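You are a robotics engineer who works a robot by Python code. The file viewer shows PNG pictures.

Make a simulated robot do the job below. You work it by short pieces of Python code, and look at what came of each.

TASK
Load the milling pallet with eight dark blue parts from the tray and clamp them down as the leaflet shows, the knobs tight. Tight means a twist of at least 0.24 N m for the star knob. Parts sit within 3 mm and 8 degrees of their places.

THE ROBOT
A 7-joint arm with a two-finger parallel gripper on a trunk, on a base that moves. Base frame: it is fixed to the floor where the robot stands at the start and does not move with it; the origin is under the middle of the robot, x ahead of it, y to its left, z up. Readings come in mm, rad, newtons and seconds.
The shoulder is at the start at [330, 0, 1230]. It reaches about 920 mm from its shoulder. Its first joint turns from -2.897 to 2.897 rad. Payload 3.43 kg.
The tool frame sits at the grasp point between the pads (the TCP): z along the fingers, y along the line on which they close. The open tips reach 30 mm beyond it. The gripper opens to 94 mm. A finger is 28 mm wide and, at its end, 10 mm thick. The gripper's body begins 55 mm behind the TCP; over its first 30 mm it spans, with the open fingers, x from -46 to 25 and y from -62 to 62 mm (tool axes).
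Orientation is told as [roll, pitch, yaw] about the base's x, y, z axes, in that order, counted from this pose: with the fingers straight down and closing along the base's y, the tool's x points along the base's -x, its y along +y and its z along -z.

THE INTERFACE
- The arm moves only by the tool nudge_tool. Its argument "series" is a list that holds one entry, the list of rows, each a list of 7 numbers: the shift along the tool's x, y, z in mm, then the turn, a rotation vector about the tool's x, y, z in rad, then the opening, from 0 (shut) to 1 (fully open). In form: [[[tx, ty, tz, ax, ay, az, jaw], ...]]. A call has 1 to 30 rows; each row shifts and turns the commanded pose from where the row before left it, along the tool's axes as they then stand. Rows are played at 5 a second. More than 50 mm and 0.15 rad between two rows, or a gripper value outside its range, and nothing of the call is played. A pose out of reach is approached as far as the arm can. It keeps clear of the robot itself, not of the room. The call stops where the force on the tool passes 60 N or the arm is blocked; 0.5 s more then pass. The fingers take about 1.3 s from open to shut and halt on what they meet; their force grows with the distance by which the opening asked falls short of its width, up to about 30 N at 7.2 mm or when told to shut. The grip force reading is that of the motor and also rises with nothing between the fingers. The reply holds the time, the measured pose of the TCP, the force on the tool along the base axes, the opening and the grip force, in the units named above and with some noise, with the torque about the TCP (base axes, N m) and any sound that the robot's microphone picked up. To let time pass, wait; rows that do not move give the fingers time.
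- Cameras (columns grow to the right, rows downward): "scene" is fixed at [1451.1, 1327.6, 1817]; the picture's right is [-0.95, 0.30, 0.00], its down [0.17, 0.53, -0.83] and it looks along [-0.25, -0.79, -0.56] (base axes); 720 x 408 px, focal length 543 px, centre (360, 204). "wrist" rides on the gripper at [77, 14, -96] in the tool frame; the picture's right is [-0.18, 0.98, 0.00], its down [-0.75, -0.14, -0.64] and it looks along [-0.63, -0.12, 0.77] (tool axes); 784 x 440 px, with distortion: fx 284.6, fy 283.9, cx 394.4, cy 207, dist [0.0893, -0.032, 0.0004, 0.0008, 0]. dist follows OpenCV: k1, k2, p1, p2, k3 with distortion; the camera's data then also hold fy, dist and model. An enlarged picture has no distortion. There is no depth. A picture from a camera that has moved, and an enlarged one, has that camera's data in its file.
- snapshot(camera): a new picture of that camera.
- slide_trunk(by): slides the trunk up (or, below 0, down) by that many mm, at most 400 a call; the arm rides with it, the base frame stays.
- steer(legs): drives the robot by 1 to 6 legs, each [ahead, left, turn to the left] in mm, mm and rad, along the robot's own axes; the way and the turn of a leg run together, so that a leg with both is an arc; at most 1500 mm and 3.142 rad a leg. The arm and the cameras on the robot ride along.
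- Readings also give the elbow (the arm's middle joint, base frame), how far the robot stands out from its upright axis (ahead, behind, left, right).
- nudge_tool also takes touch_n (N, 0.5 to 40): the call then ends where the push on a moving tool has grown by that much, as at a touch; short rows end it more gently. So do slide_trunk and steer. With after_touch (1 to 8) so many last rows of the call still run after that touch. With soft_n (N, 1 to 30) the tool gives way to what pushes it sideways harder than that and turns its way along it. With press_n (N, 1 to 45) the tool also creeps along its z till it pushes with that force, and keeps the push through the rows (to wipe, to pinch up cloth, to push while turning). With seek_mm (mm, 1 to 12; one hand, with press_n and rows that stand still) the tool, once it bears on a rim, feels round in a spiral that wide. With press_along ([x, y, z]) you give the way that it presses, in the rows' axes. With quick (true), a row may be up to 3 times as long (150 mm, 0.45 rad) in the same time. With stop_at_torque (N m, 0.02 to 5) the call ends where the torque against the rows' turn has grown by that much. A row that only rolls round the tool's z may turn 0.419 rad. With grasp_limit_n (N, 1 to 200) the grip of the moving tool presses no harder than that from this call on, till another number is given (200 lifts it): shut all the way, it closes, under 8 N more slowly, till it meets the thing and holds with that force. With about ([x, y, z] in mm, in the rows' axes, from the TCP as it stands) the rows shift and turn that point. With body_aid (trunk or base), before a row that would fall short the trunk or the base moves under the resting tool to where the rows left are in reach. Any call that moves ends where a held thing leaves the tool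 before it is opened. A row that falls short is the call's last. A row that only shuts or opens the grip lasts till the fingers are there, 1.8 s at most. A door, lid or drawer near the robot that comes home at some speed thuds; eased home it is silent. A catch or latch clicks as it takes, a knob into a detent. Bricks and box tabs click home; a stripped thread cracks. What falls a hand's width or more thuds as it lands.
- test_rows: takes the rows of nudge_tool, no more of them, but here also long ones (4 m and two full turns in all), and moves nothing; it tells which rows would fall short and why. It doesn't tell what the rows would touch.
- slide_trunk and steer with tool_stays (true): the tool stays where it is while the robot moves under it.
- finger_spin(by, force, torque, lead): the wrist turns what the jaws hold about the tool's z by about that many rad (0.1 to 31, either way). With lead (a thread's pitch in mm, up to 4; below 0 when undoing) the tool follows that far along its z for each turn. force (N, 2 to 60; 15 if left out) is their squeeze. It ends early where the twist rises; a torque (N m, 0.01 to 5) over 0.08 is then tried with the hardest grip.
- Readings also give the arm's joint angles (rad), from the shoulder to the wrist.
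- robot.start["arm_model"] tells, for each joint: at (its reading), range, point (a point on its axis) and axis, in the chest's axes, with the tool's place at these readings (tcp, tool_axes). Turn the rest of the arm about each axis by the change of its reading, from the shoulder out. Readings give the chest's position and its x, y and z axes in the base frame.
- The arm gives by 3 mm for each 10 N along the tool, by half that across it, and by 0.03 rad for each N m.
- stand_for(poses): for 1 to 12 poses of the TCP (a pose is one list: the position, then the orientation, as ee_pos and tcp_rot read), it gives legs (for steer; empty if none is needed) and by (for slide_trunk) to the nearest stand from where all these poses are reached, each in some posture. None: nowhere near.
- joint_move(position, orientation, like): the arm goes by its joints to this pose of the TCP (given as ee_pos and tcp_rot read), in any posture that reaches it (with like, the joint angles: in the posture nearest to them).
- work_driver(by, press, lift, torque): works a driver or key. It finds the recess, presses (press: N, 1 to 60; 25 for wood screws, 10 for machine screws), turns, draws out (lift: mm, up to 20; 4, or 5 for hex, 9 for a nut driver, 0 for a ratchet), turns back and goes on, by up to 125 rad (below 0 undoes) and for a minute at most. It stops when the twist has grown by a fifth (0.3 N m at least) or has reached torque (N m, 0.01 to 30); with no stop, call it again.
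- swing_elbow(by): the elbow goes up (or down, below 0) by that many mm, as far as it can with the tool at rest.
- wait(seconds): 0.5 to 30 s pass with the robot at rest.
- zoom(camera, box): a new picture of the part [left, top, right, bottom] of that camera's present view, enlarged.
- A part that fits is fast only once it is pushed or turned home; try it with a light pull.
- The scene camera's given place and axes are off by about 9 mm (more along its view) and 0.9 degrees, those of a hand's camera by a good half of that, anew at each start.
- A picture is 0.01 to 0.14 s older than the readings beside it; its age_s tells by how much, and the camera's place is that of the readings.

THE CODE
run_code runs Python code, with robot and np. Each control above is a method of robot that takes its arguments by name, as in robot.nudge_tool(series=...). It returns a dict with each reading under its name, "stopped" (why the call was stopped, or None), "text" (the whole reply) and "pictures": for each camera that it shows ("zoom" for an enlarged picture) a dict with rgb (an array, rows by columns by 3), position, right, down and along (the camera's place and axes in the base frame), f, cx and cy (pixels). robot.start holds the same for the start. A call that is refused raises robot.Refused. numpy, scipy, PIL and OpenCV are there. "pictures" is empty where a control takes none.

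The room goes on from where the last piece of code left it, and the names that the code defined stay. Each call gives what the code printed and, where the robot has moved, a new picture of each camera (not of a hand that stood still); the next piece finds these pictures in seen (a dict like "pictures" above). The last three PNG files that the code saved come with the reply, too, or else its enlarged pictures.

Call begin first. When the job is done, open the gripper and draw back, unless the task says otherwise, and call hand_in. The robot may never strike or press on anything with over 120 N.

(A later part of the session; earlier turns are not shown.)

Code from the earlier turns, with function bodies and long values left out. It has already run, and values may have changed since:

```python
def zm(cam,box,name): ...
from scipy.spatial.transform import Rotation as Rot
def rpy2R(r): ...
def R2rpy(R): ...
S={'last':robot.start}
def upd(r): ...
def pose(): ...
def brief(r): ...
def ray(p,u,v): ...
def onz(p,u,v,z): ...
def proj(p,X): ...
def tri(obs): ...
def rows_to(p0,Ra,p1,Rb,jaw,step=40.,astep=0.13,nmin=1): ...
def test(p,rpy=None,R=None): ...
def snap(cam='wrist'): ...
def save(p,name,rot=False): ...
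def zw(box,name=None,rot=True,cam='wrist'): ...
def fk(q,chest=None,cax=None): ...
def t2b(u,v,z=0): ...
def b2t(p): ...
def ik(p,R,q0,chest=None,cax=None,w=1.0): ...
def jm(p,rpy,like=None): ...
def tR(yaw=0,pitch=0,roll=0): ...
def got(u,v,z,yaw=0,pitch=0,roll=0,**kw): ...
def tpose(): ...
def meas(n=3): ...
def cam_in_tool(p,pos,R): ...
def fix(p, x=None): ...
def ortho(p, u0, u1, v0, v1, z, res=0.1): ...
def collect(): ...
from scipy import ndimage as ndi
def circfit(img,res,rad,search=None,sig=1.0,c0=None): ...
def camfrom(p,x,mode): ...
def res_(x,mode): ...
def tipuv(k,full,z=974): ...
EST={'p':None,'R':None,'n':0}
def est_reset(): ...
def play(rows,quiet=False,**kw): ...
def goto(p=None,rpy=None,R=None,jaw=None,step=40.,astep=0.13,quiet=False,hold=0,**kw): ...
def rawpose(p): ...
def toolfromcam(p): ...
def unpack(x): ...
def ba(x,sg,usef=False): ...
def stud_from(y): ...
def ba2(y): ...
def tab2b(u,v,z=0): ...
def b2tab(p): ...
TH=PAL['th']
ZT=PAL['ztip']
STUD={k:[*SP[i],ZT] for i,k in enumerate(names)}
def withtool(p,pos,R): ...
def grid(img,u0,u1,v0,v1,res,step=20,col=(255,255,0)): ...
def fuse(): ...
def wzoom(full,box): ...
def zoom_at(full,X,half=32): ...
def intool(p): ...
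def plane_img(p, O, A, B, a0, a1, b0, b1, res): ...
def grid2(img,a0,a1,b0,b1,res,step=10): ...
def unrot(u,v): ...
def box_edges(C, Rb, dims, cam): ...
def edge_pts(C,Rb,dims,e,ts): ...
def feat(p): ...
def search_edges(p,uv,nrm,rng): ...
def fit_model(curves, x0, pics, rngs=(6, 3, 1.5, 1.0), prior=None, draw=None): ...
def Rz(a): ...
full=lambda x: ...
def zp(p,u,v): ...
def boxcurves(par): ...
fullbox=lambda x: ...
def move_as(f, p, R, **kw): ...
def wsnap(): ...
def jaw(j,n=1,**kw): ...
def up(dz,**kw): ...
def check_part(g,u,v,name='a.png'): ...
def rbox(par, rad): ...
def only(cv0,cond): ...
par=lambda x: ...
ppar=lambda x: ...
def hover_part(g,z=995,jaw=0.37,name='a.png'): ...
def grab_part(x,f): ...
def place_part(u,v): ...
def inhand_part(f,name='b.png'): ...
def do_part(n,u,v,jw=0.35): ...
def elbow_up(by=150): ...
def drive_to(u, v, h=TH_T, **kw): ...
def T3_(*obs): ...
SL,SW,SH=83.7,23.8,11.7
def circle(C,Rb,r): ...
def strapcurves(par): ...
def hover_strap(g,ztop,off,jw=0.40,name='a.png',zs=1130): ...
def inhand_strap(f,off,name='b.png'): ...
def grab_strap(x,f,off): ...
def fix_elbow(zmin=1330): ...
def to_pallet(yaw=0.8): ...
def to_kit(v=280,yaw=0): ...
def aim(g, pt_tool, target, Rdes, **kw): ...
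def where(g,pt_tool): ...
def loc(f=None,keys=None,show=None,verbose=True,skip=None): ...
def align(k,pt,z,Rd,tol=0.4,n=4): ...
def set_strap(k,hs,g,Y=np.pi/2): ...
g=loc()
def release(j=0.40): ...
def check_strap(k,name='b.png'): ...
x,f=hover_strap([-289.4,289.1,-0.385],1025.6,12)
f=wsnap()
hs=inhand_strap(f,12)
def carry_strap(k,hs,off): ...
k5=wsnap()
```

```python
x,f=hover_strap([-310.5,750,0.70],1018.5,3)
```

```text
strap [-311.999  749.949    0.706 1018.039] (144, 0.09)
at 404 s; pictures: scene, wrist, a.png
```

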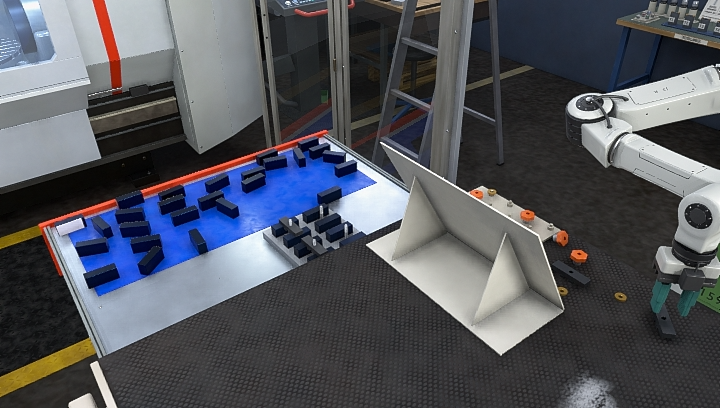

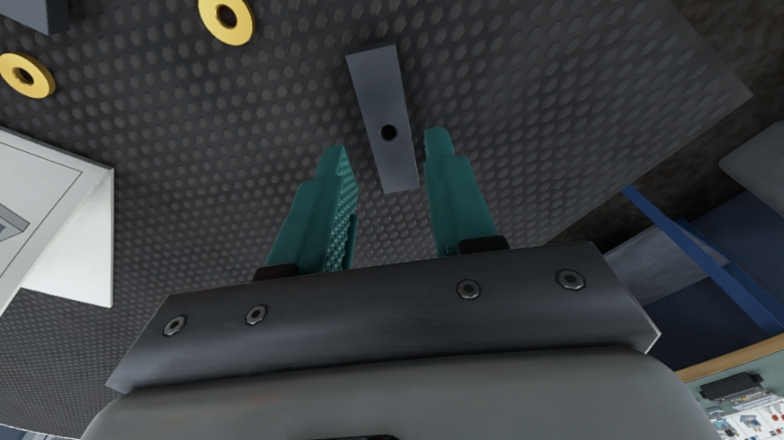

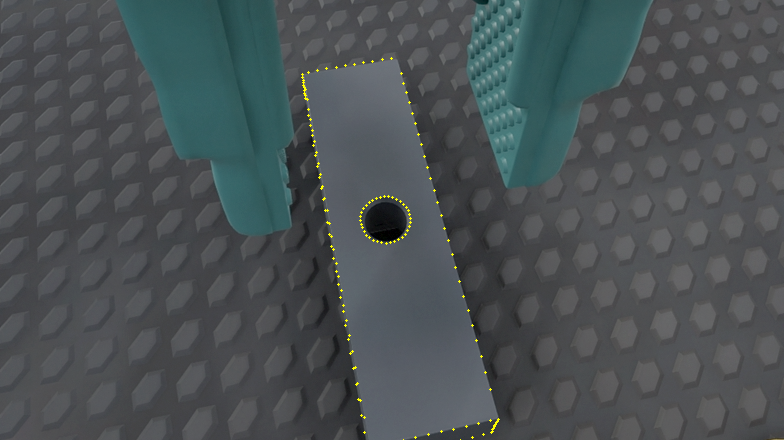

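```python
print(b2t(S['last']['elbow']))
grab_strap(x,f,3)
f=wsnap();hs=inhand_strap(f,3)
z=carry_strap('NL',hs,3)
```

```text
[-446.836  434.849 1290.4  ]
t 407.3 pos [658.3, 766.3, 1038.9] rot [0.001, -0.003, 1.073] F [0.8, 0.3, -0.3] T [0.0, 0.02, 0.01] w 23.8 gf 30.2 stop None
    mean force: [0.14, 0.24, 0.0] | joints allow a turn about the tool's z of: [2.443, -4.014]
t 409.4 pos [658.7, 766.8, 1123.9] rot [0.001, -0.003, 1.073] F [-0.4, -0.1, -2.3] T [-0.02, -0.03, 0.0] w 23.8 gf 29.9 stop None
    mean force: [0.01, 0.29, -1.58] | joints allow a turn about the tool's z of: [2.269, -3.84]
in hand [ 3.268 -0.289 20.985] [-0.013  0.245  0.15 ] (103, 0.04)
base(table) [-604.418 -164.979    0.   ] 0.35 tcp [-348.914  -60.322 1179.5  ] None
base(table) [-395.28  -172.876    0.   ] 0.345 tcp [-143.161  -70.274 1180.6  ] None
loc n 1 shift [0.292 0.22  0.305] chi 1.0 tool [ -49.565   58.939 1035.464] ypr [1572.443    1.965   -2.735]
in hand [ 3.399 -0.161 20.358] [0.006 0.809 0.359] (105, 0.07)
loc n 1 shift [ 0.288 -0.333 -0.085] chi 0.9 tool [ -50.522   59.294 1011.843] ypr [1571.426    2.051   -2.385]
  off [-0.217 -0.105  0.585]
t 426.1 pos [1149.5, 210.5, 981.8] rot [-0.002, 0.001, 1.935] F [-0.4, -0.1, -1.6] T [0.03, 0.03, 0.01] w 23.8 gf 30.0 stop stopped in row 17: the force on the tool changed by as much as was asked; the commanded pose now lies on the row's line, as far along as the tool got
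    joints allow a turn about the tool's z of: [3.84, -2.793] | stopped in row 17: the force on the tool changed by as much as was asked; the commanded pose now lies on the row's line, as far along as the tool got
strap bottom at 949.4282622357279 [-0.4, -0.1, -1.6]
at 426 s; pictures: scene, wrist, a.png, b.png
```

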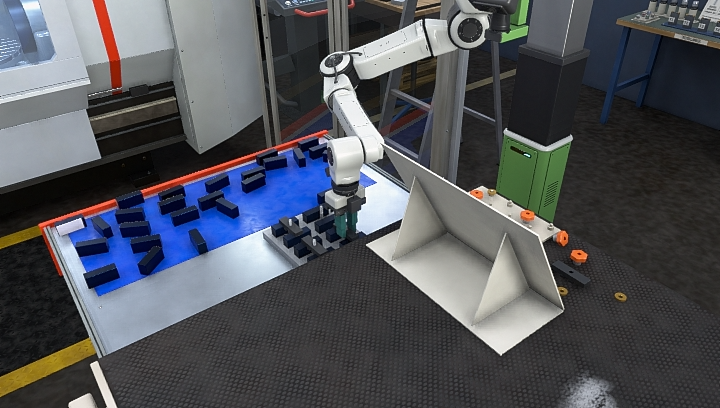

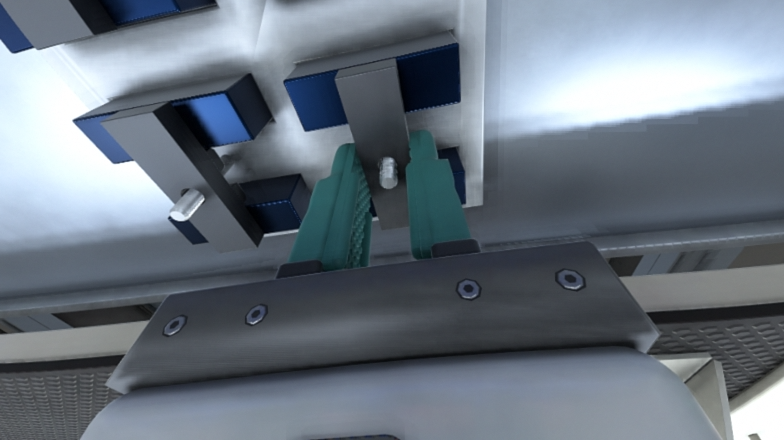

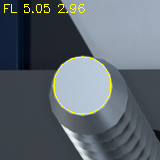

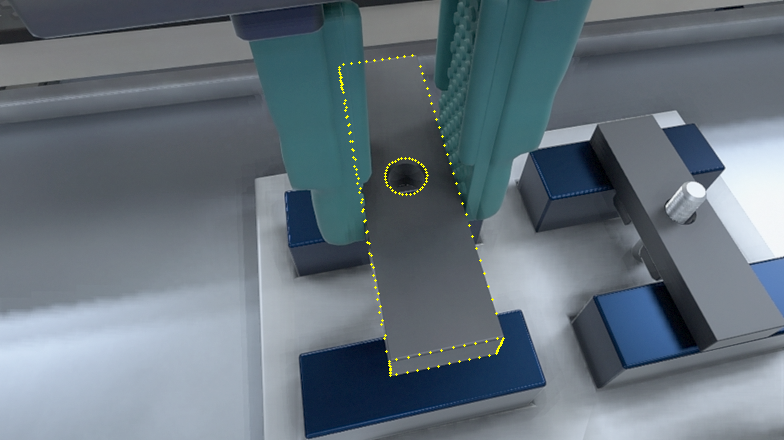

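```python
release()
to_kit(420,0.8)
x,f=hover_strap([-290.5,556,1.55],1018.3,3,jw=0.38)
```

```text
base(table) [-600.838 -169.851    0.   ] 0.349 tcp [-335.116  -62.587 1179.8  ] None
base(table) [-597.235  422.666    0.   ] 0.336 tcp [-315.606  522.767 1179.3  ] None
strap [-290.872  554.946    1.537 1017.753] (147, 0.09)
at 441 s; pictures: scene, wrist, a.png
```

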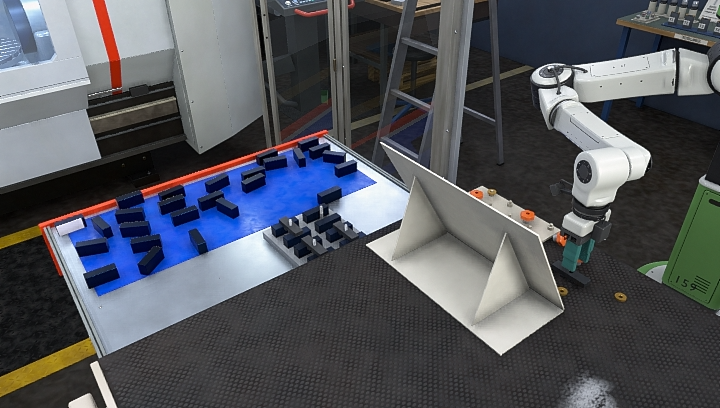

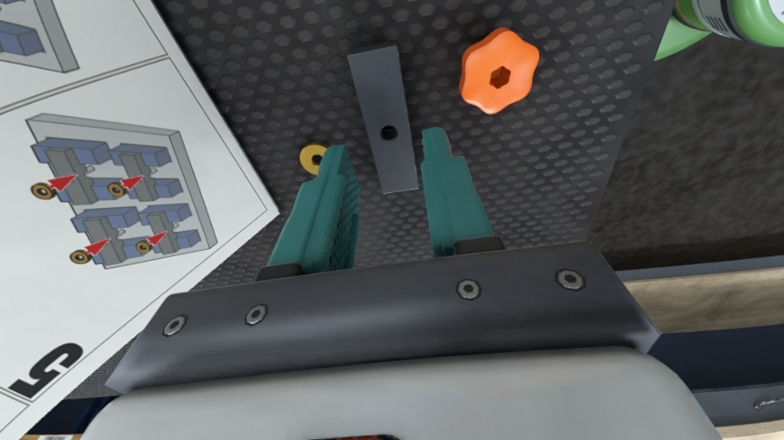

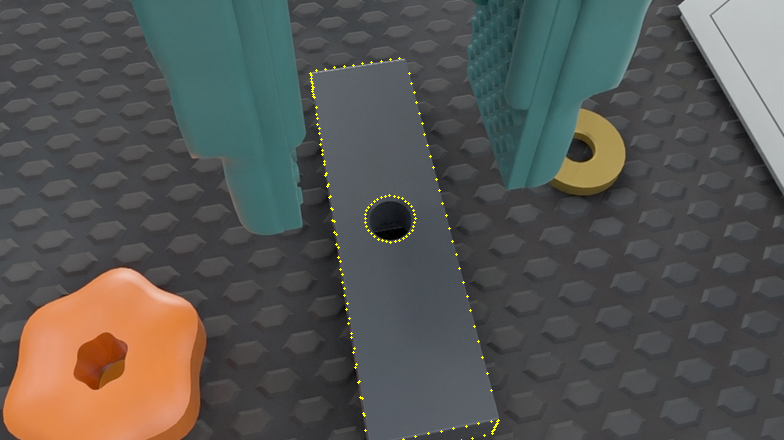

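```python
grab_strap(x,f,3)
f=wsnap();hs=inhand_strap(f,3)
z=carry_strap('NR',hs,3)
if z<951:
    release()
    got(-40,-10,1085,0,0.0,jaw=1.0,quiet=True,hold=2)
    g=loc();save(wzoom(g,(240,0,600,230)),'a.png',True)
```

```text
t 444.2 pos [744.3, 592.4, 1039.0] rot [0.007, 0.001, 1.906] F [-0.3, -0.1, -0.5] T [0.0, 0.06, 0.03] w 23.8 gf 29.7 stop None
    mean force: [-0.56, -0.01, -0.02] | joints allow a turn about the tool's z of: [3.665, -2.793]
t 446.4 pos [745.2, 591.8, 1122.9] rot [0.007, 0.001, 1.906] F [-0.1, -0.8, -2.5] T [0.02, 0.0, -0.01] w 23.8 gf 30.1 stop None
    mean force: [-0.22, -0.15, -1.46] | joints allow a turn about the tool's z of: [3.316, -2.618]
in hand [ 3.892 -0.184 20.209] [-0.002  0.187  0.103] (96, 0.04)
base(table) [-602.523 -175.514    0.   ] 0.338 tcp [-345.21   -69.975 1180.2  ] None
base(table) [-393.957 -169.737    0.   ] 0.34 tcp [-144.242  -68.899 1179.5  ] None
loc n 1 shift [-0.566  0.704  0.173] chi 1.9 tool [ -49.898  -52.014 1034.906] ypr [1568.41     1.592   -0.621]
in hand [ 3.953 -0.168 20.121] [0.007 0.088 0.397] (120, 0.05)
loc n 1 shift [ 0.657 -0.416  0.082] chi 1.6 tool [ -50.194  -52.207 1011.562] ypr [1575.869    1.424   -2.633]
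  off [ 0.086 -0.173  0.809]
t 463.2 pos [1188.3, 107.2, 982.0] rot [-0.002, 0.001, 1.941] F [-0.1, 0.4, -1.4] T [-0.03, 0.02, 0.01] w 23.8 gf 30.1 stop stopped in row 17: the force on the tool changed by as much as was asked; the commanded pose now lies on the row's line, as far along as the tool got
    joints allow a turn about the tool's z of: [4.014, -2.618] | stopped in row 17: the force on the tool changed by as much as was asked; the commanded pose now lies on the row's line, as far along as the tool got
strap bottom at 950.1347879507198 [-0.1, 0.4, -1.4]
loc n 4 shift [ 0.297  0.278 -0.211] chi 1.7 tool [ -38.922  -10.069 1085.097] ypr [-1.631  4.537 -0.77 ]
at 469 s; pictures: scene, wrist, b.png, a.png
```

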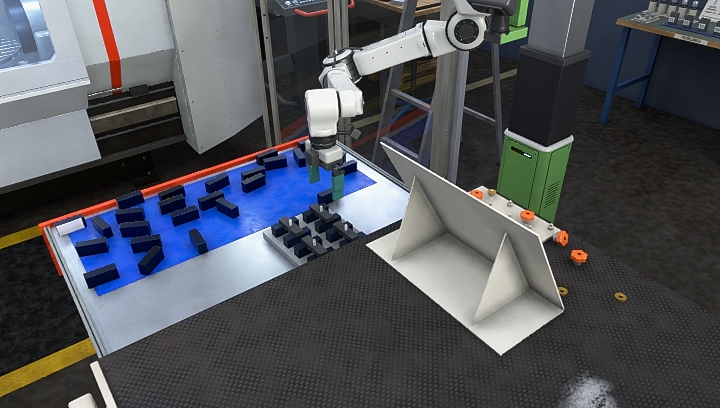

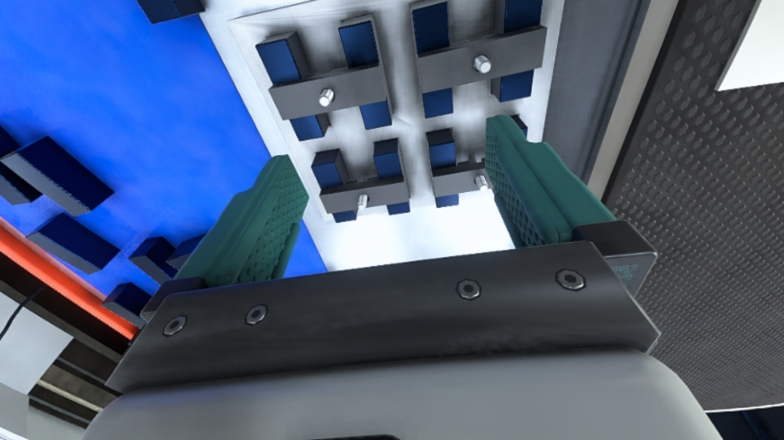

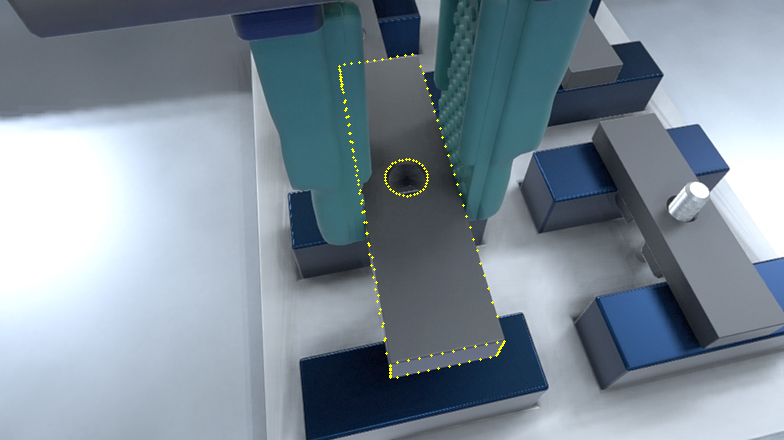

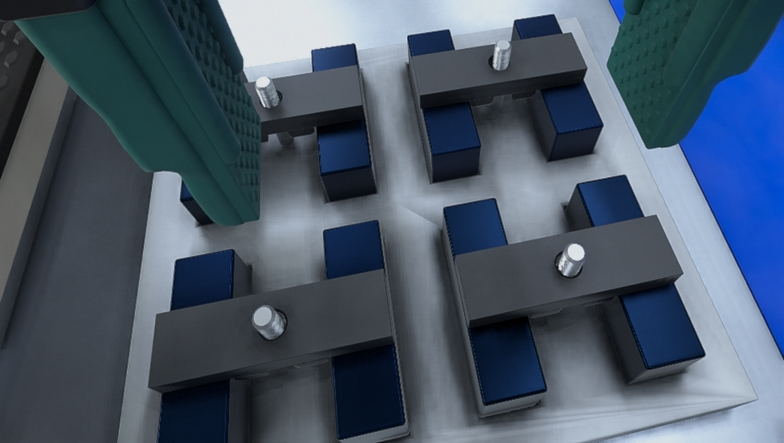

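```python
got(-110,0,1030,0,-0.35,quiet=True,hold=2)
g=loc();zz=wzoom(g,(270,20,560,190));save(zz,'a.png',True)
im=plane_img(zz,t2b(-62,0,0),t2b(0,-1,0)-t2b(0,0,0),[0,0,-1],-105,105,-985,-915,0.2)
save(grid2(im,-105,105,-985,-915,0.2),'b.png')
```

```text
loc n 4 shift [-0.331  0.423  0.202] chi 3.4 tool [-109.347    0.556 1030.942] ypr [  -2.361 -346.849    0.939]
at 470 s; pictures: scene, wrist, a.png, b.png
```

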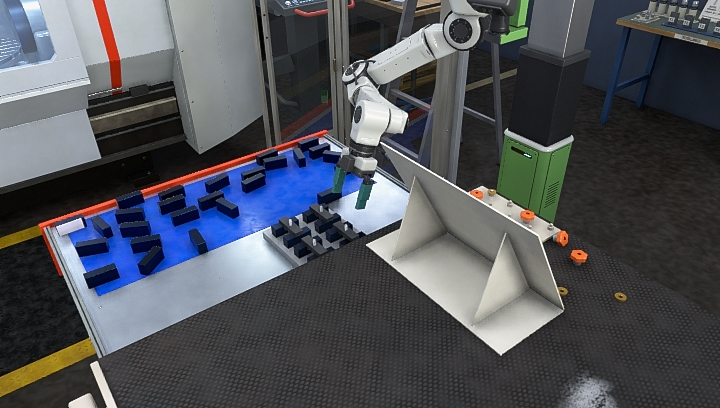

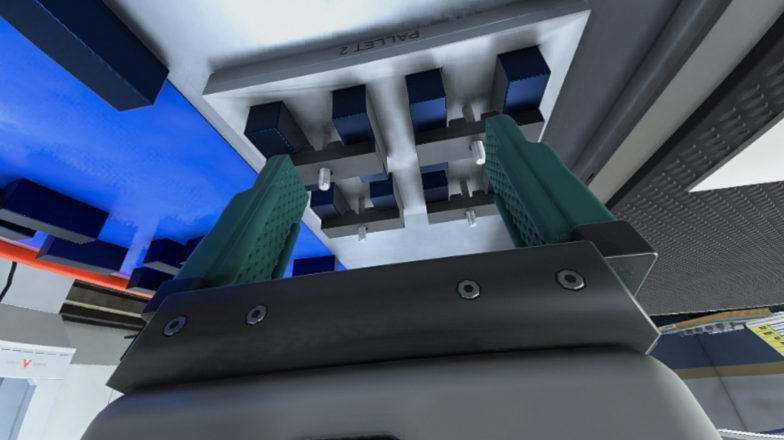

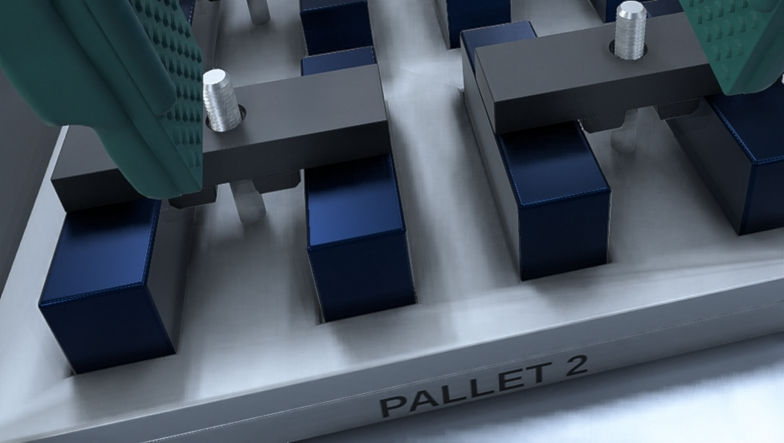

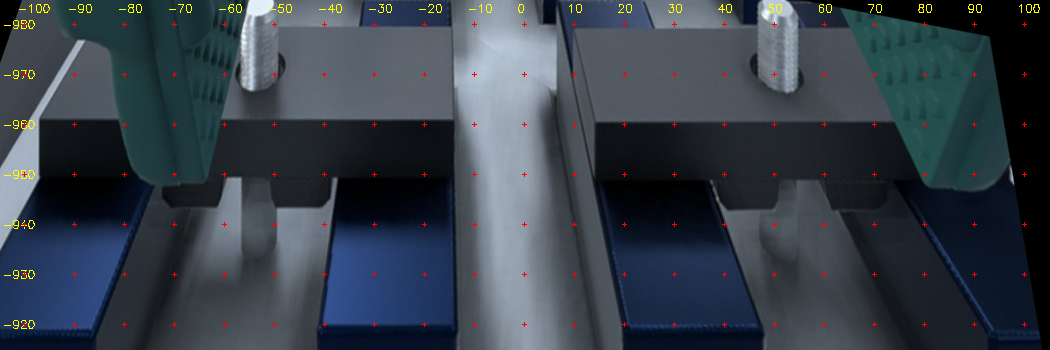

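```python
got(-130,-40,1110,0,0,quiet=True)
to_kit(200)
got(-400,235,1100,0,0.0,jaw=0.45,quiet=True,hold=3)
f=wsnap();wa1=zoom_at(f,t2b(-411,235,1020),70);save(wa1,'a.png',True)
got(-410,225,1090,1.3,0.0,quiet=True,hold=3)
f=wsnap();wa2=zoom_at(f,t2b(-411,235,1020),70);save(wa2,'b.png',True)
save(np.hstack([grid(ortho(p,-435,-385,210,260,1020,0.1),-435,-385,210,260,0.1,10) for p in (wa1,wa2)]),'c.png')
```

```text
base(table) [-602.105 -164.736    0.   ] 0.334 tcp [-335.971  -67.076 1180.   ] None
base(table) [-605.223  203.376    0.   ] 0.336 tcp [-326.028  303.708 1180.6  ] None
at 481 s; pictures: scene, wrist, a.png, b.png, c.png
```

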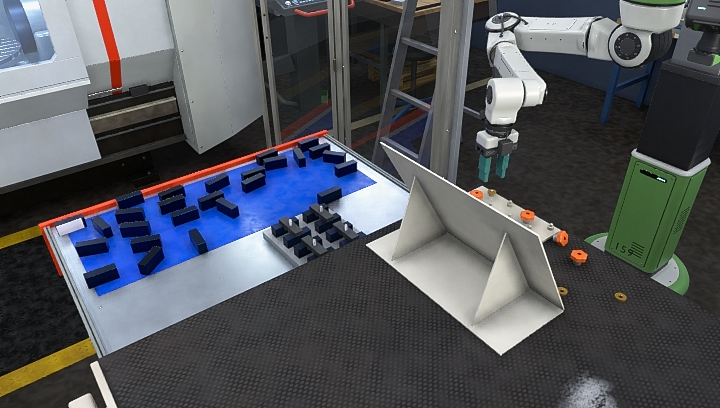

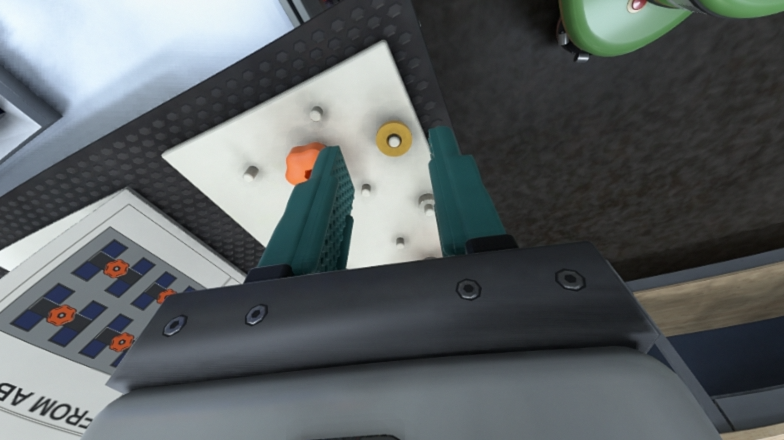

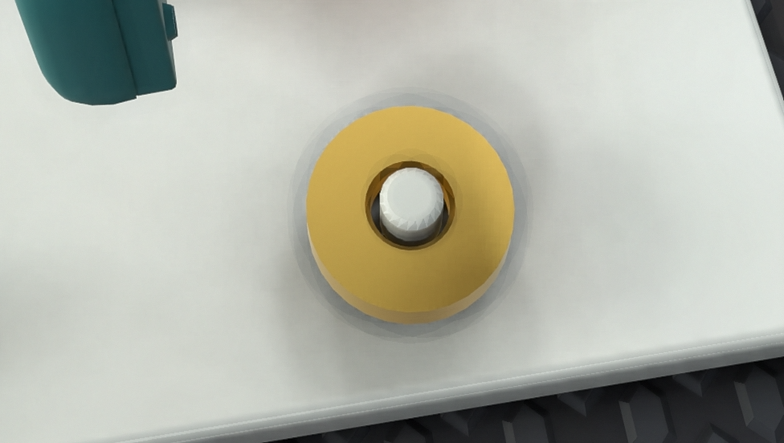

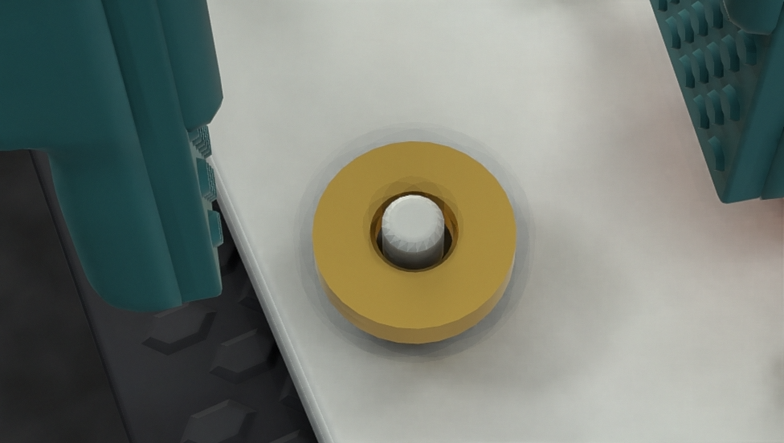

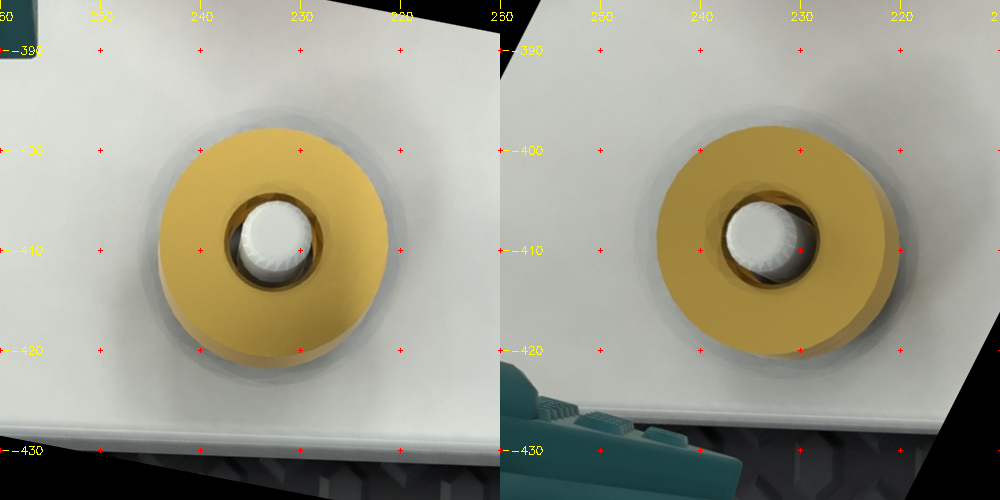

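```python
def ringcurves(par):
    # par(x)->(top centre, axes, sign of the way into the body, R, r, thickness)
    def cv(x,cam,keys):
        C,Rb,sg,R_,r_,t=par(x)
        if keys is None:
            c=Rb.T@(cam-C);keys=np.arctan2(c[1],c[0])
        a=keys+np.linspace(-1.1,1.1,14);far=keys+np.pi+np.linspace(-1.6,1.6,26)
        arc=lambda C,r,a:C+r*(np.cos(a)[:,None]*Rb[:,0]+np.sin(a)[:,None]*Rb[:,1])
        return keys,[arc(C,R_,far),arc(C,R_,a),arc(C+sg*t*Rb[:,2],R_,a),circle(C,Rb,r_)]
    return cv
x,i=fit_model(ringcurves(lambda x:(t2b(*x[:3]),np.eye(3),-1,x[3],x[4],x[5])),[-409,232.8,1020,11.4,4.95,3.8],[wa1,wa2],rngs=(.8,.5,.4),draw='a.png');print(x,i)
```

```text
[-409.213  232.706 1020.309   11.4      4.872    3.746] (177, 0.08)
at 481 s; pictures: a.png
```

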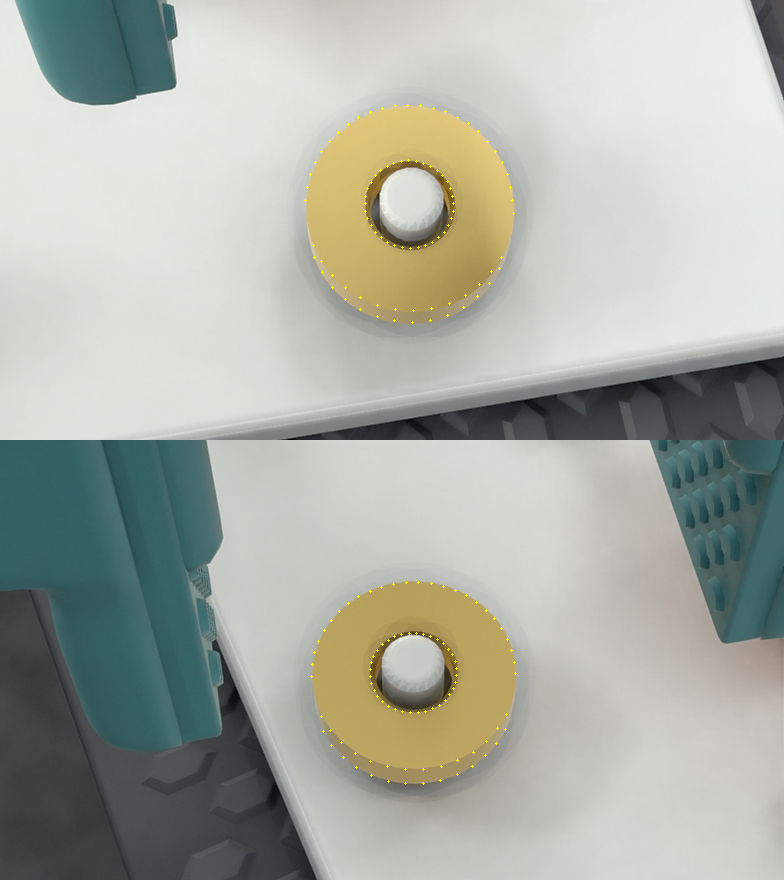

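```python
WR,Wr,WT=11.4,4.87,3.8
def hover_washer(g,yaw,jw=0.36,name='a.png',zs=1110,h=52):
    u,v,zt=g
    got(u,v,zs,yaw,jaw=jw,quiet=True)
    got(u,v,zt+h,yaw,hold=2,quiet=True,step=20)
    f=wsnap();zz=zoom_at(f,t2b(u,v,zt),65)
    # rough centre from the colour
    o=ortho(zz,u-25,u+25,v-25,v+25,zt,0.2).astype(int);m=(o[...,0]>o[...,2]*1.5+10)&(o[...,1]>o[...,0]*0.66)
    m=ndi.binary_fill_holes(ndi.binary_opening(m,iterations=2));lab,n=ndi.label(m);k=np.argmax(ndi.sum(m,lab,range(1,n+1)))+1
    yy,xx=ndi.center_of_mass(lab==k);g0=[u+25-(yy+.5)*.2+0.8*np.cos(yaw),v+25-(xx+.5)*.2+0.8*np.sin(yaw),zt]
    x,i=fit_model(ringcurves(lambda x:(t2b(*x[:3]),np.eye(3),-1,WR,Wr,WT)),g0,[zz],rngs=(1.2,.8,.5,.4),prior=[9,9,1.0],draw=name)
    print('washer',g0,x,i);return x,f
def inhand_washer(f,name='b.png',g0=(0,-0.2,26)):
    zz=intool(wzoom(f,(320,110,450,200)))
    x,i=fit_model(ringcurves(lambda x:(np.array(x[:3]),Rot.from_rotvec([x[3],x[4],0]).as_matrix(),1,WR,Wr,WT)),[*g0,0,0],[zz],rngs=(1.5,1,.6,.4),prior=[5,1,1,.03,.05],draw=name)
    print('in hand',x[:3],np.degrees(x[3:]),i);return x
xw,f=hover_washer([-409.2,232.7,1020.3],0)
move_as(f,t2b(xw[0],xw[1],xw[2]+38),tR(0),quiet=True,step=8)
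r=move_as(f,t2b(xw[0],xw[1],xw[2]+25.3),tR(0),touch_n=4,step=4,quiet=True)
if not r['stopped']:
    r=jaw(0,3)
    r=up(15,step=3,touch_n=5);r=up(50,hold=2,step=20,quiet=True)
    f=wsnap();hw=inhand_washer(f,g0=(0,-0.2,25.3))
```

```text
washer [np.float64(-409.60060572687223), np.float64(233.49524596182084), 1020.3] [-409.974  233.367 1020.808] (90, 0.03)
t 488.2 pos [749.7, 247.3, 1045.3] rot [0.003, 0.005, 0.363] F [0.1, 0.4, 0.9] T [-0.01, 0.0, -0.01] w 21.9 gf 30.1 stop None
    mean force: [0.03, -0.27, 0.19] | joints allow a turn about the tool's z of: [2.269, -4.363]
t 489.5 pos [749.6, 247.5, 1061.0] rot [0.003, 0.005, 0.363] F [-0.5, 0.8, 0.5] T [0.03, 0.03, -0.03] w 21.9 gf 29.7 stop None
    joints allow a turn about the tool's z of: [2.094, -4.363]
in hand [ 0.422 -0.108 24.348] [0.308 0.281] (73, 0.03)
at 491 s; pictures: scene, wrist, a.png, b.png
```

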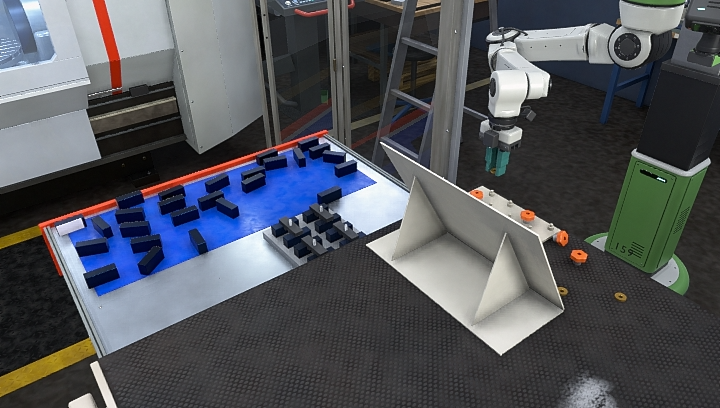

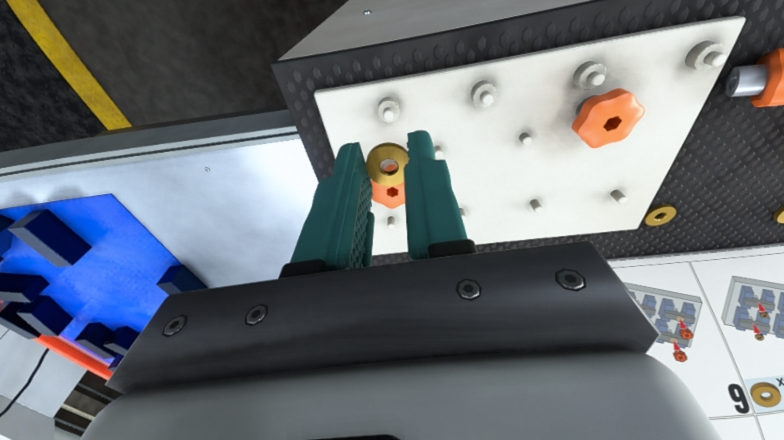

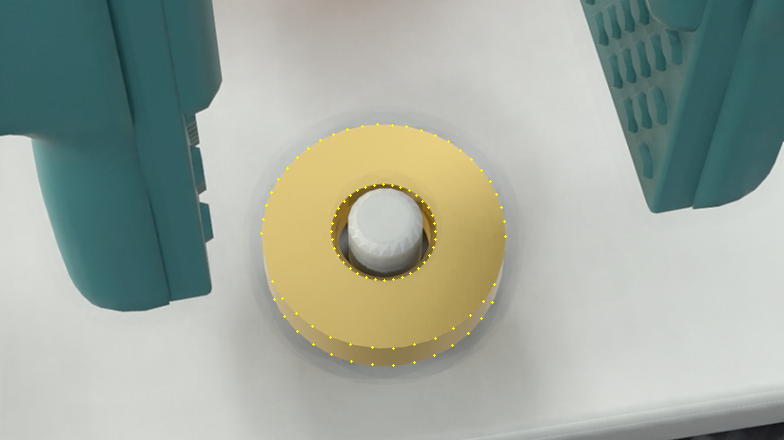

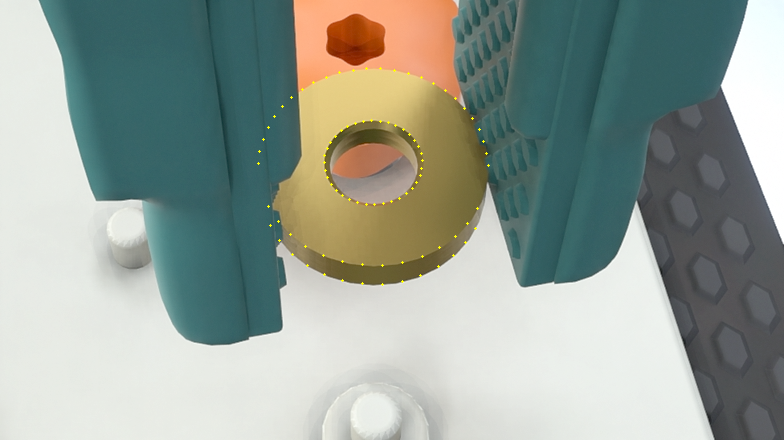

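```python
def carry_washer(k,hw,yaw=0):
    s=STUD[k];to_pallet(yaw)
    got(s[0],s[1],1075,yaw,quiet=True)
    got(s[0],s[1],1032,yaw,quiet=True,hold=2,step=15)
    g=loc(show='a.png');h2=inhand_washer(g,g0=hw[:3])
    if np.abs(h2[:2]-hw[:2]).max()>0.8 or np.abs(h2[3:]).max()>0.06: raise RuntimeError('washer moved in hand')
    h=(hw+h2)/2;return set_washer(k,h,g,yaw)
def set_washer(k,h,g,yaw=0):
    s=STUD[k];pt=np.array([h[0]-0.2,h[1],h[2]+WT+0.3]);Rd=tR(yaw)
    aim(g,pt,[s[0],s[1],ZT+3],Rd,step=8,quiet=True,hold=2)
    g=align(k,pt,ZT+3,Rd,tol=0.35)
    r=goto(EST['p']+[0,0,-21],step=1.5,touch_n=3,quiet=True)
    z=r['ee_pos'][2]-pt[2];print('washer bottom at',z,r['wrist_force']);return z
z=carry_washer('FL',hw)
g=loc();print(where(g,hw[:3]));save(wzoom(g,(320,110,450,200)),'c.png',True)
```

```text
base(table) [-596.182 -174.681    0.   ] 0.337 tcp [-334.927  -73.04  1182.2  ] None
base(table) [-396.188 -170.645    0.   ] 0.34 tcp [-137.505  -72.002 1180.3  ] None
loc n 2 shift [0.097 0.179 0.668] chi 1.6 tool [  51.216   56.305 1032.491] ypr [-2.164  5.137  1.291]
in hand [ 0.576 -0.12  24.041] [0.074 1.328] (69, 0.04)
loc n 1 shift [ 0.007  0.151 -0.104] chi 0.4 tool [  50.203   55.122 1006.103] ypr [ 6.249 -1.992 -2.029]
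  off [-0.039 -1.05  -0.086]
loc n 1 shift [ 0.041 -0.171  0.162] chi 0.5 tool [  49.845   55.869 1006.06 ] ypr [ 6.346 -2.437 -2.241]
  off [-0.384 -0.31  -0.129]
loc n 1 shift [ 0.491 -0.105  0.516] chi 1.5 tool [  50.646   55.944 1006.233] ypr [ 5.417 -2.089 -2.942]
  off [ 0.407 -0.255  0.044]
loc n 1 shift [ 0.739 -0.071  0.716] chi 2.1 tool [  50.407   57.45  1006.575] ypr [ 6.209 -1.744 -2.452]
  off [0.158 1.265 0.386]
t 506.1 pos [1244.0, 244.6, 1002.8] rot [-0.002, -0.002, 0.37] F [-0.2, -0.7, 0.0] T [0.01, 0.03, 0.01] w 21.9 gf 30.7 stop stopped in row 4: the force on the tool changed by as much as was asked; the commanded pose now lies on the row's line, as far along as the tool got
    joints allow a turn about the tool's z of: [3.142, -4.014] | stopped in row 4: the force on the tool changed by as much as was asked; the commanded pose now lies on the row's line, as far along as the tool got
washer bottom at 974.5056481835888 [-0.2, -0.7, 0.0]
loc n 2 shift [-0.189 -1.186 -0.254] chi 2.6 tool [  50.211   56.314 1002.749] ypr [ 6.671 -1.881 -2.11 ]
[ 49.836  56.152 978.401]
at 506 s; pictures: scene, wrist, a.png, b.png, c.png
```

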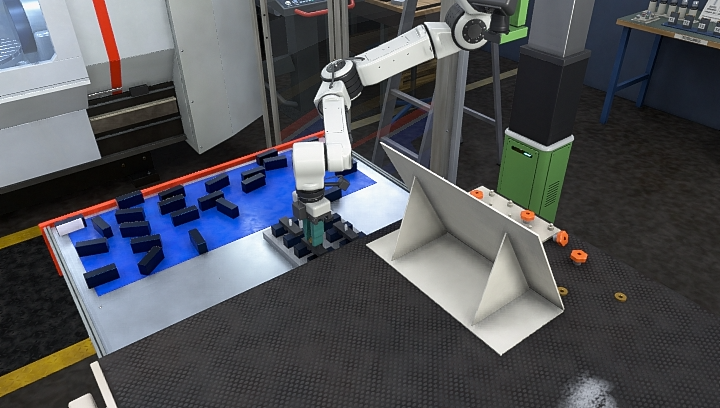

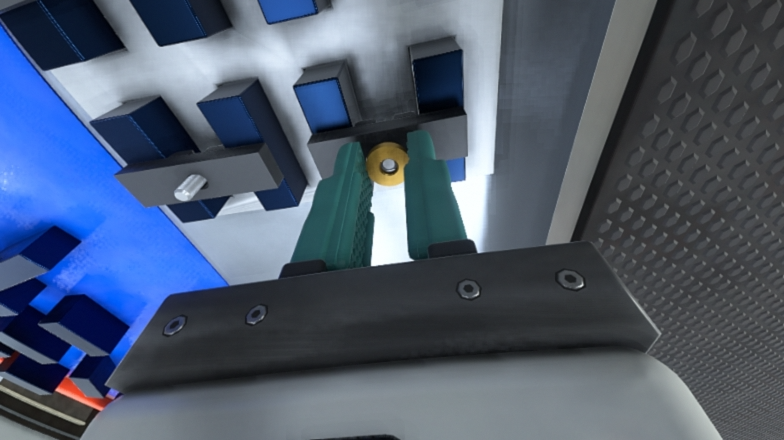

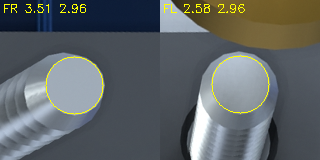

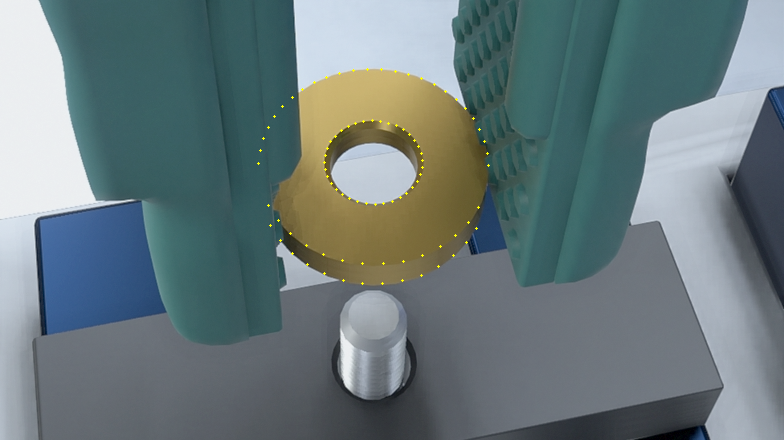

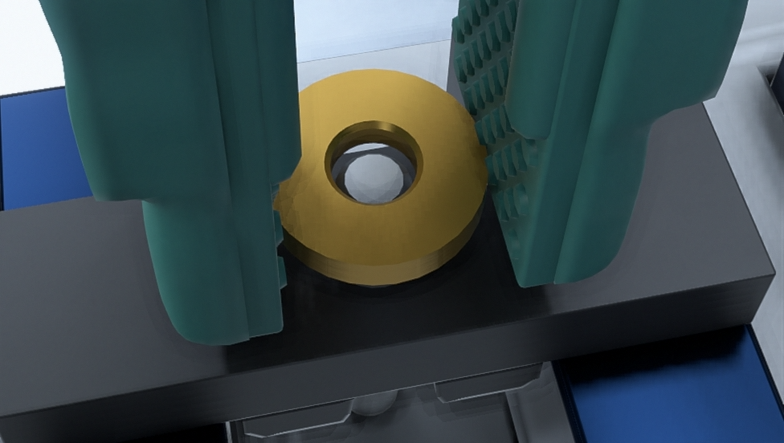

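```python
r=goto(EST['p']+[0,0,-16],step=1.0,touch_n=6)
g=loc();print(where(g,hw[:3]));save(wzoom(g,(320,110,450,200)),'c.png',True)
```

```text
t 509.7 pos [1242.9, 244.1, 991.7] rot [0.0, -0.002, 0.37] F [-1.3, -0.3, 2.6] T [0.01, 0.04, 0.0] w 21.9 gf 29.9 stop stopped in row 16: the force on the tool changed by as much as was asked; the commanded pose now lies on the row's line, as far along as the tool got
    joints allow a turn about the tool's z of: [2.618, -4.014] | stopped in row 16: the force on the tool changed by as much as was asked; the commanded pose now lies on the row's line, as far along as the tool got
loc n 2 shift [-0.351  0.2   -0.417] chi 1.2 tool [ 50.11   56.02  991.156] ypr [ 6.689 -1.391 -1.431]
[ 49.722  55.874 966.808]
at 510 s; pictures: scene, wrist, c.png
```

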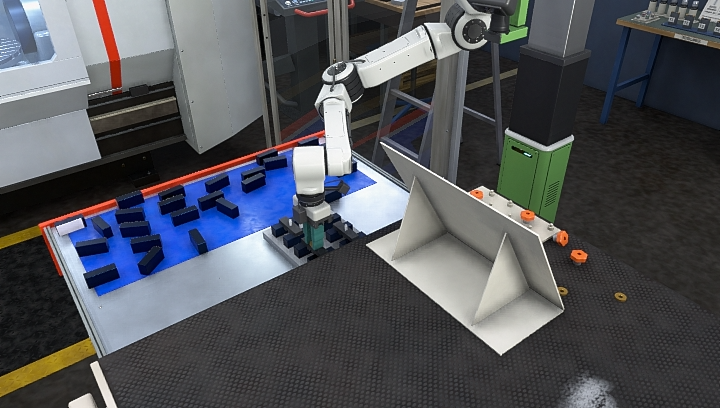

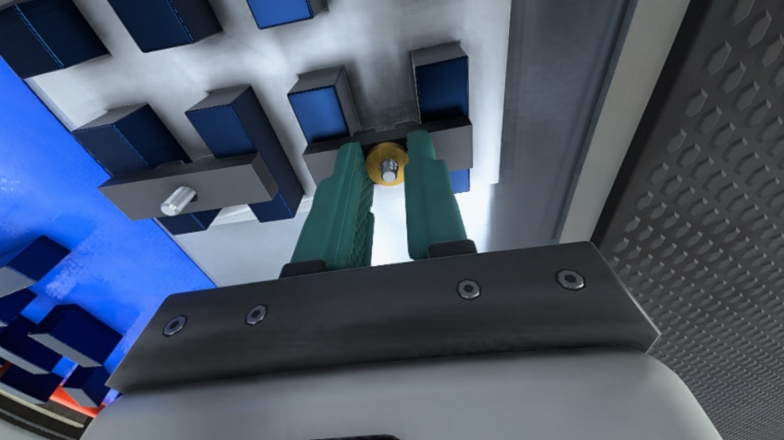

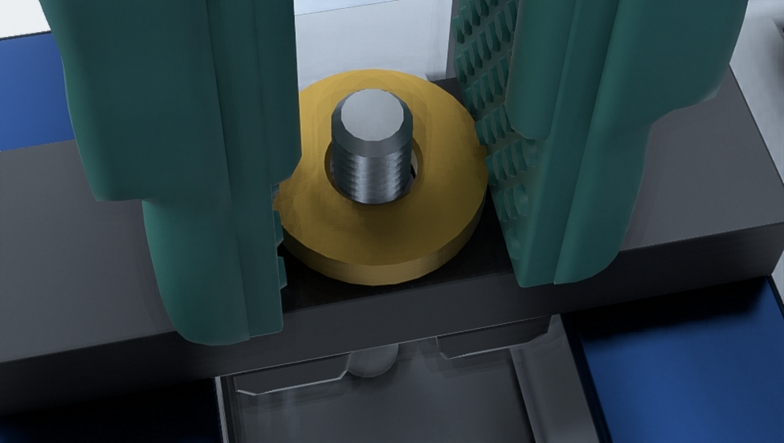

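```python
def release_washer():
    up(0.8,quiet=True);jaw(0.33,3,quiet=True);up(25,step=8,quiet=True);up(30,quiet=True,hold=1)
release_washer()
g=loc();save(zoom_at(g,t2b(50,56,965),60),'c.png',True)
to_kit(450)
xw,f=hover_washer([-322,660,1004.5],0)
```

```text
loc n 2 shift [-0.131  0.342 -0.044] chi 0.8 tool [  50.27    56.167 1047.327] ypr [ 5.588 -2.322 -2.224]
base(table) [-597.69  -165.449    0.   ] 0.343 tcp [-333.709  -62.267 1180.6  ] None
base(table) [-598.483  446.125    0.   ] 0.339 tcp [-316.128  551.433 1180.4  ] None
washer [np.float64(-319.89304486328643), np.float64(658.3288116095921), 1004.5] [-320.222  658.203 1005.019] (88, 0.03)
at 524 s; pictures: scene, wrist, c.png, a.png
```

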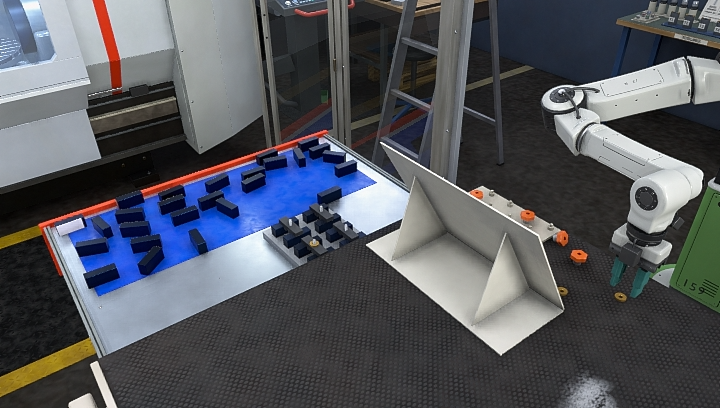

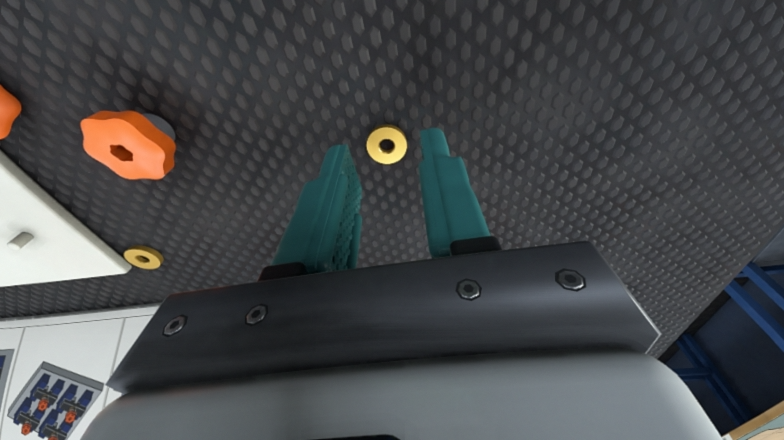

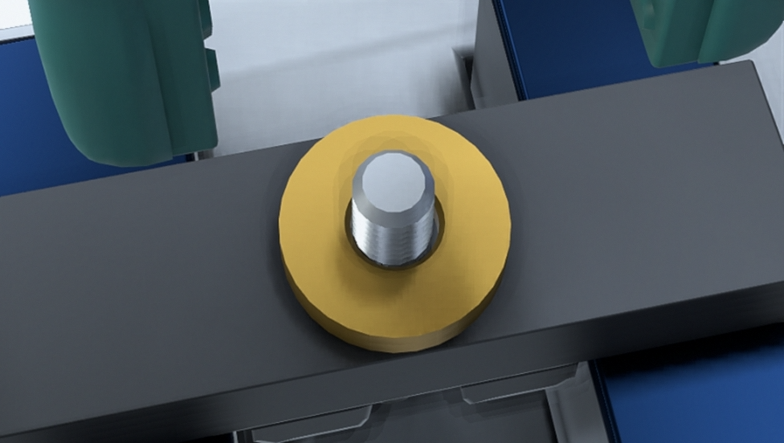

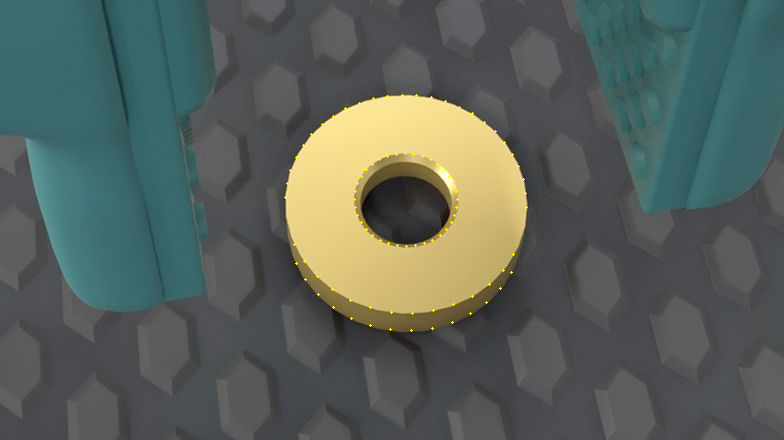

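```python
def grab_table_washer(xw,f,yaw):
    move_as(f,t2b(xw[0],xw[1],xw[2]+37),tR(yaw),quiet=True,step=8,hold=1)
    # second look from close by
    f=wsnap();zz=zoom_at(f,t2b(*xw),65)
    x,i=fit_model(ringcurves(lambda x:(t2b(*x[:3]),np.eye(3),-1,WR,Wr,WT)),xw,[zz],rngs=(1.5,.8,.5,.4),prior=[9,9,1.0])
    e=x-b2t(f['T'][0]);print('washer from tool',e,i)
    if np.abs(e[:2]).max()>0.6: move_as(f,t2b(x[0],x[1],x[2]+35),f['T'][1],quiet=True)
    r=goto(EST['p']+[0,0,-15],step=1.0,touch_n=3,quiet=True)
    z=r['ee_pos'][2];print('touch at',z,r['wrist_force'])
    if not r['stopped'] or z>xw[2]+28.3: raise RuntimeError('odd touch')
    r=jaw(S['jaw'],3,quiet=True);print('rest',r['mean force'],r['ee_pos'])
    if r['mean force'][2]>1.2: up(0.4+0.3*r['mean force'][2],quiet=True)
    r=jaw(0,3)
    if not 20.5<r['width']<23.5: raise RuntimeError('odd width')
    up(10,step=4,quiet=True);up(60,hold=2,step=20,quiet=True)
    f=wsnap();return inhand_washer(f,g0=(0,-0.2,26.3))
hw=grab_table_washer(xw,f,0)
```

```text
washer from tool [ -0.241   0.272 -37.582] (90, 0.03)
t 528.2 pos [683.7, 674.8, 1029.6] rot [0.002, 0.001, 0.361] F [-0.2, -0.5, 0.7] T [-0.02, -0.04, 0.01] w 33.8 gf 0.3 stop stopped in row 15: the force on the tool changed by as much as was asked; the commanded pose now lies on the row's line, as far along as the tool got
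    joints allow a turn about the tool's z of: [1.92, -4.712] | stopped in row 15: the force on the tool changed by as much as was asked; the commanded pose now lies on the row's line, as far along as the tool got
touch at 1029.6 [-0.2, -0.5, 0.7]
rest [0.58, -0.5, 1.01] [683.3, 675.0, 1029.5]
t 530.2 pos [683.3, 675.0, 1029.5] rot [0.0, -0.001, 0.361] F [0.1, -1.1, 1.0] T [-0.03, -0.01, -0.03] w 20.3 gf 30.2 stop None
    mean force: [0.27, -0.48, 1.07] | joints allow a turn about the tool's z of: [1.92, -4.712]
Traceback (most recent call last):
  File "code78", line 17, in <module>
    hw=grab_table_washer(xw,f,0)
  File "code78", line 14, in grab_table_washer
    if not 20.5<r['width']<23.5: raise RuntimeError('odd width')
                                 ^^^^^^^^^^^^^^^^^^^^^^^^^^^^^^^
RuntimeError: odd width
at 530 s; pictures: scene, wrist, 844_zoom.png
```

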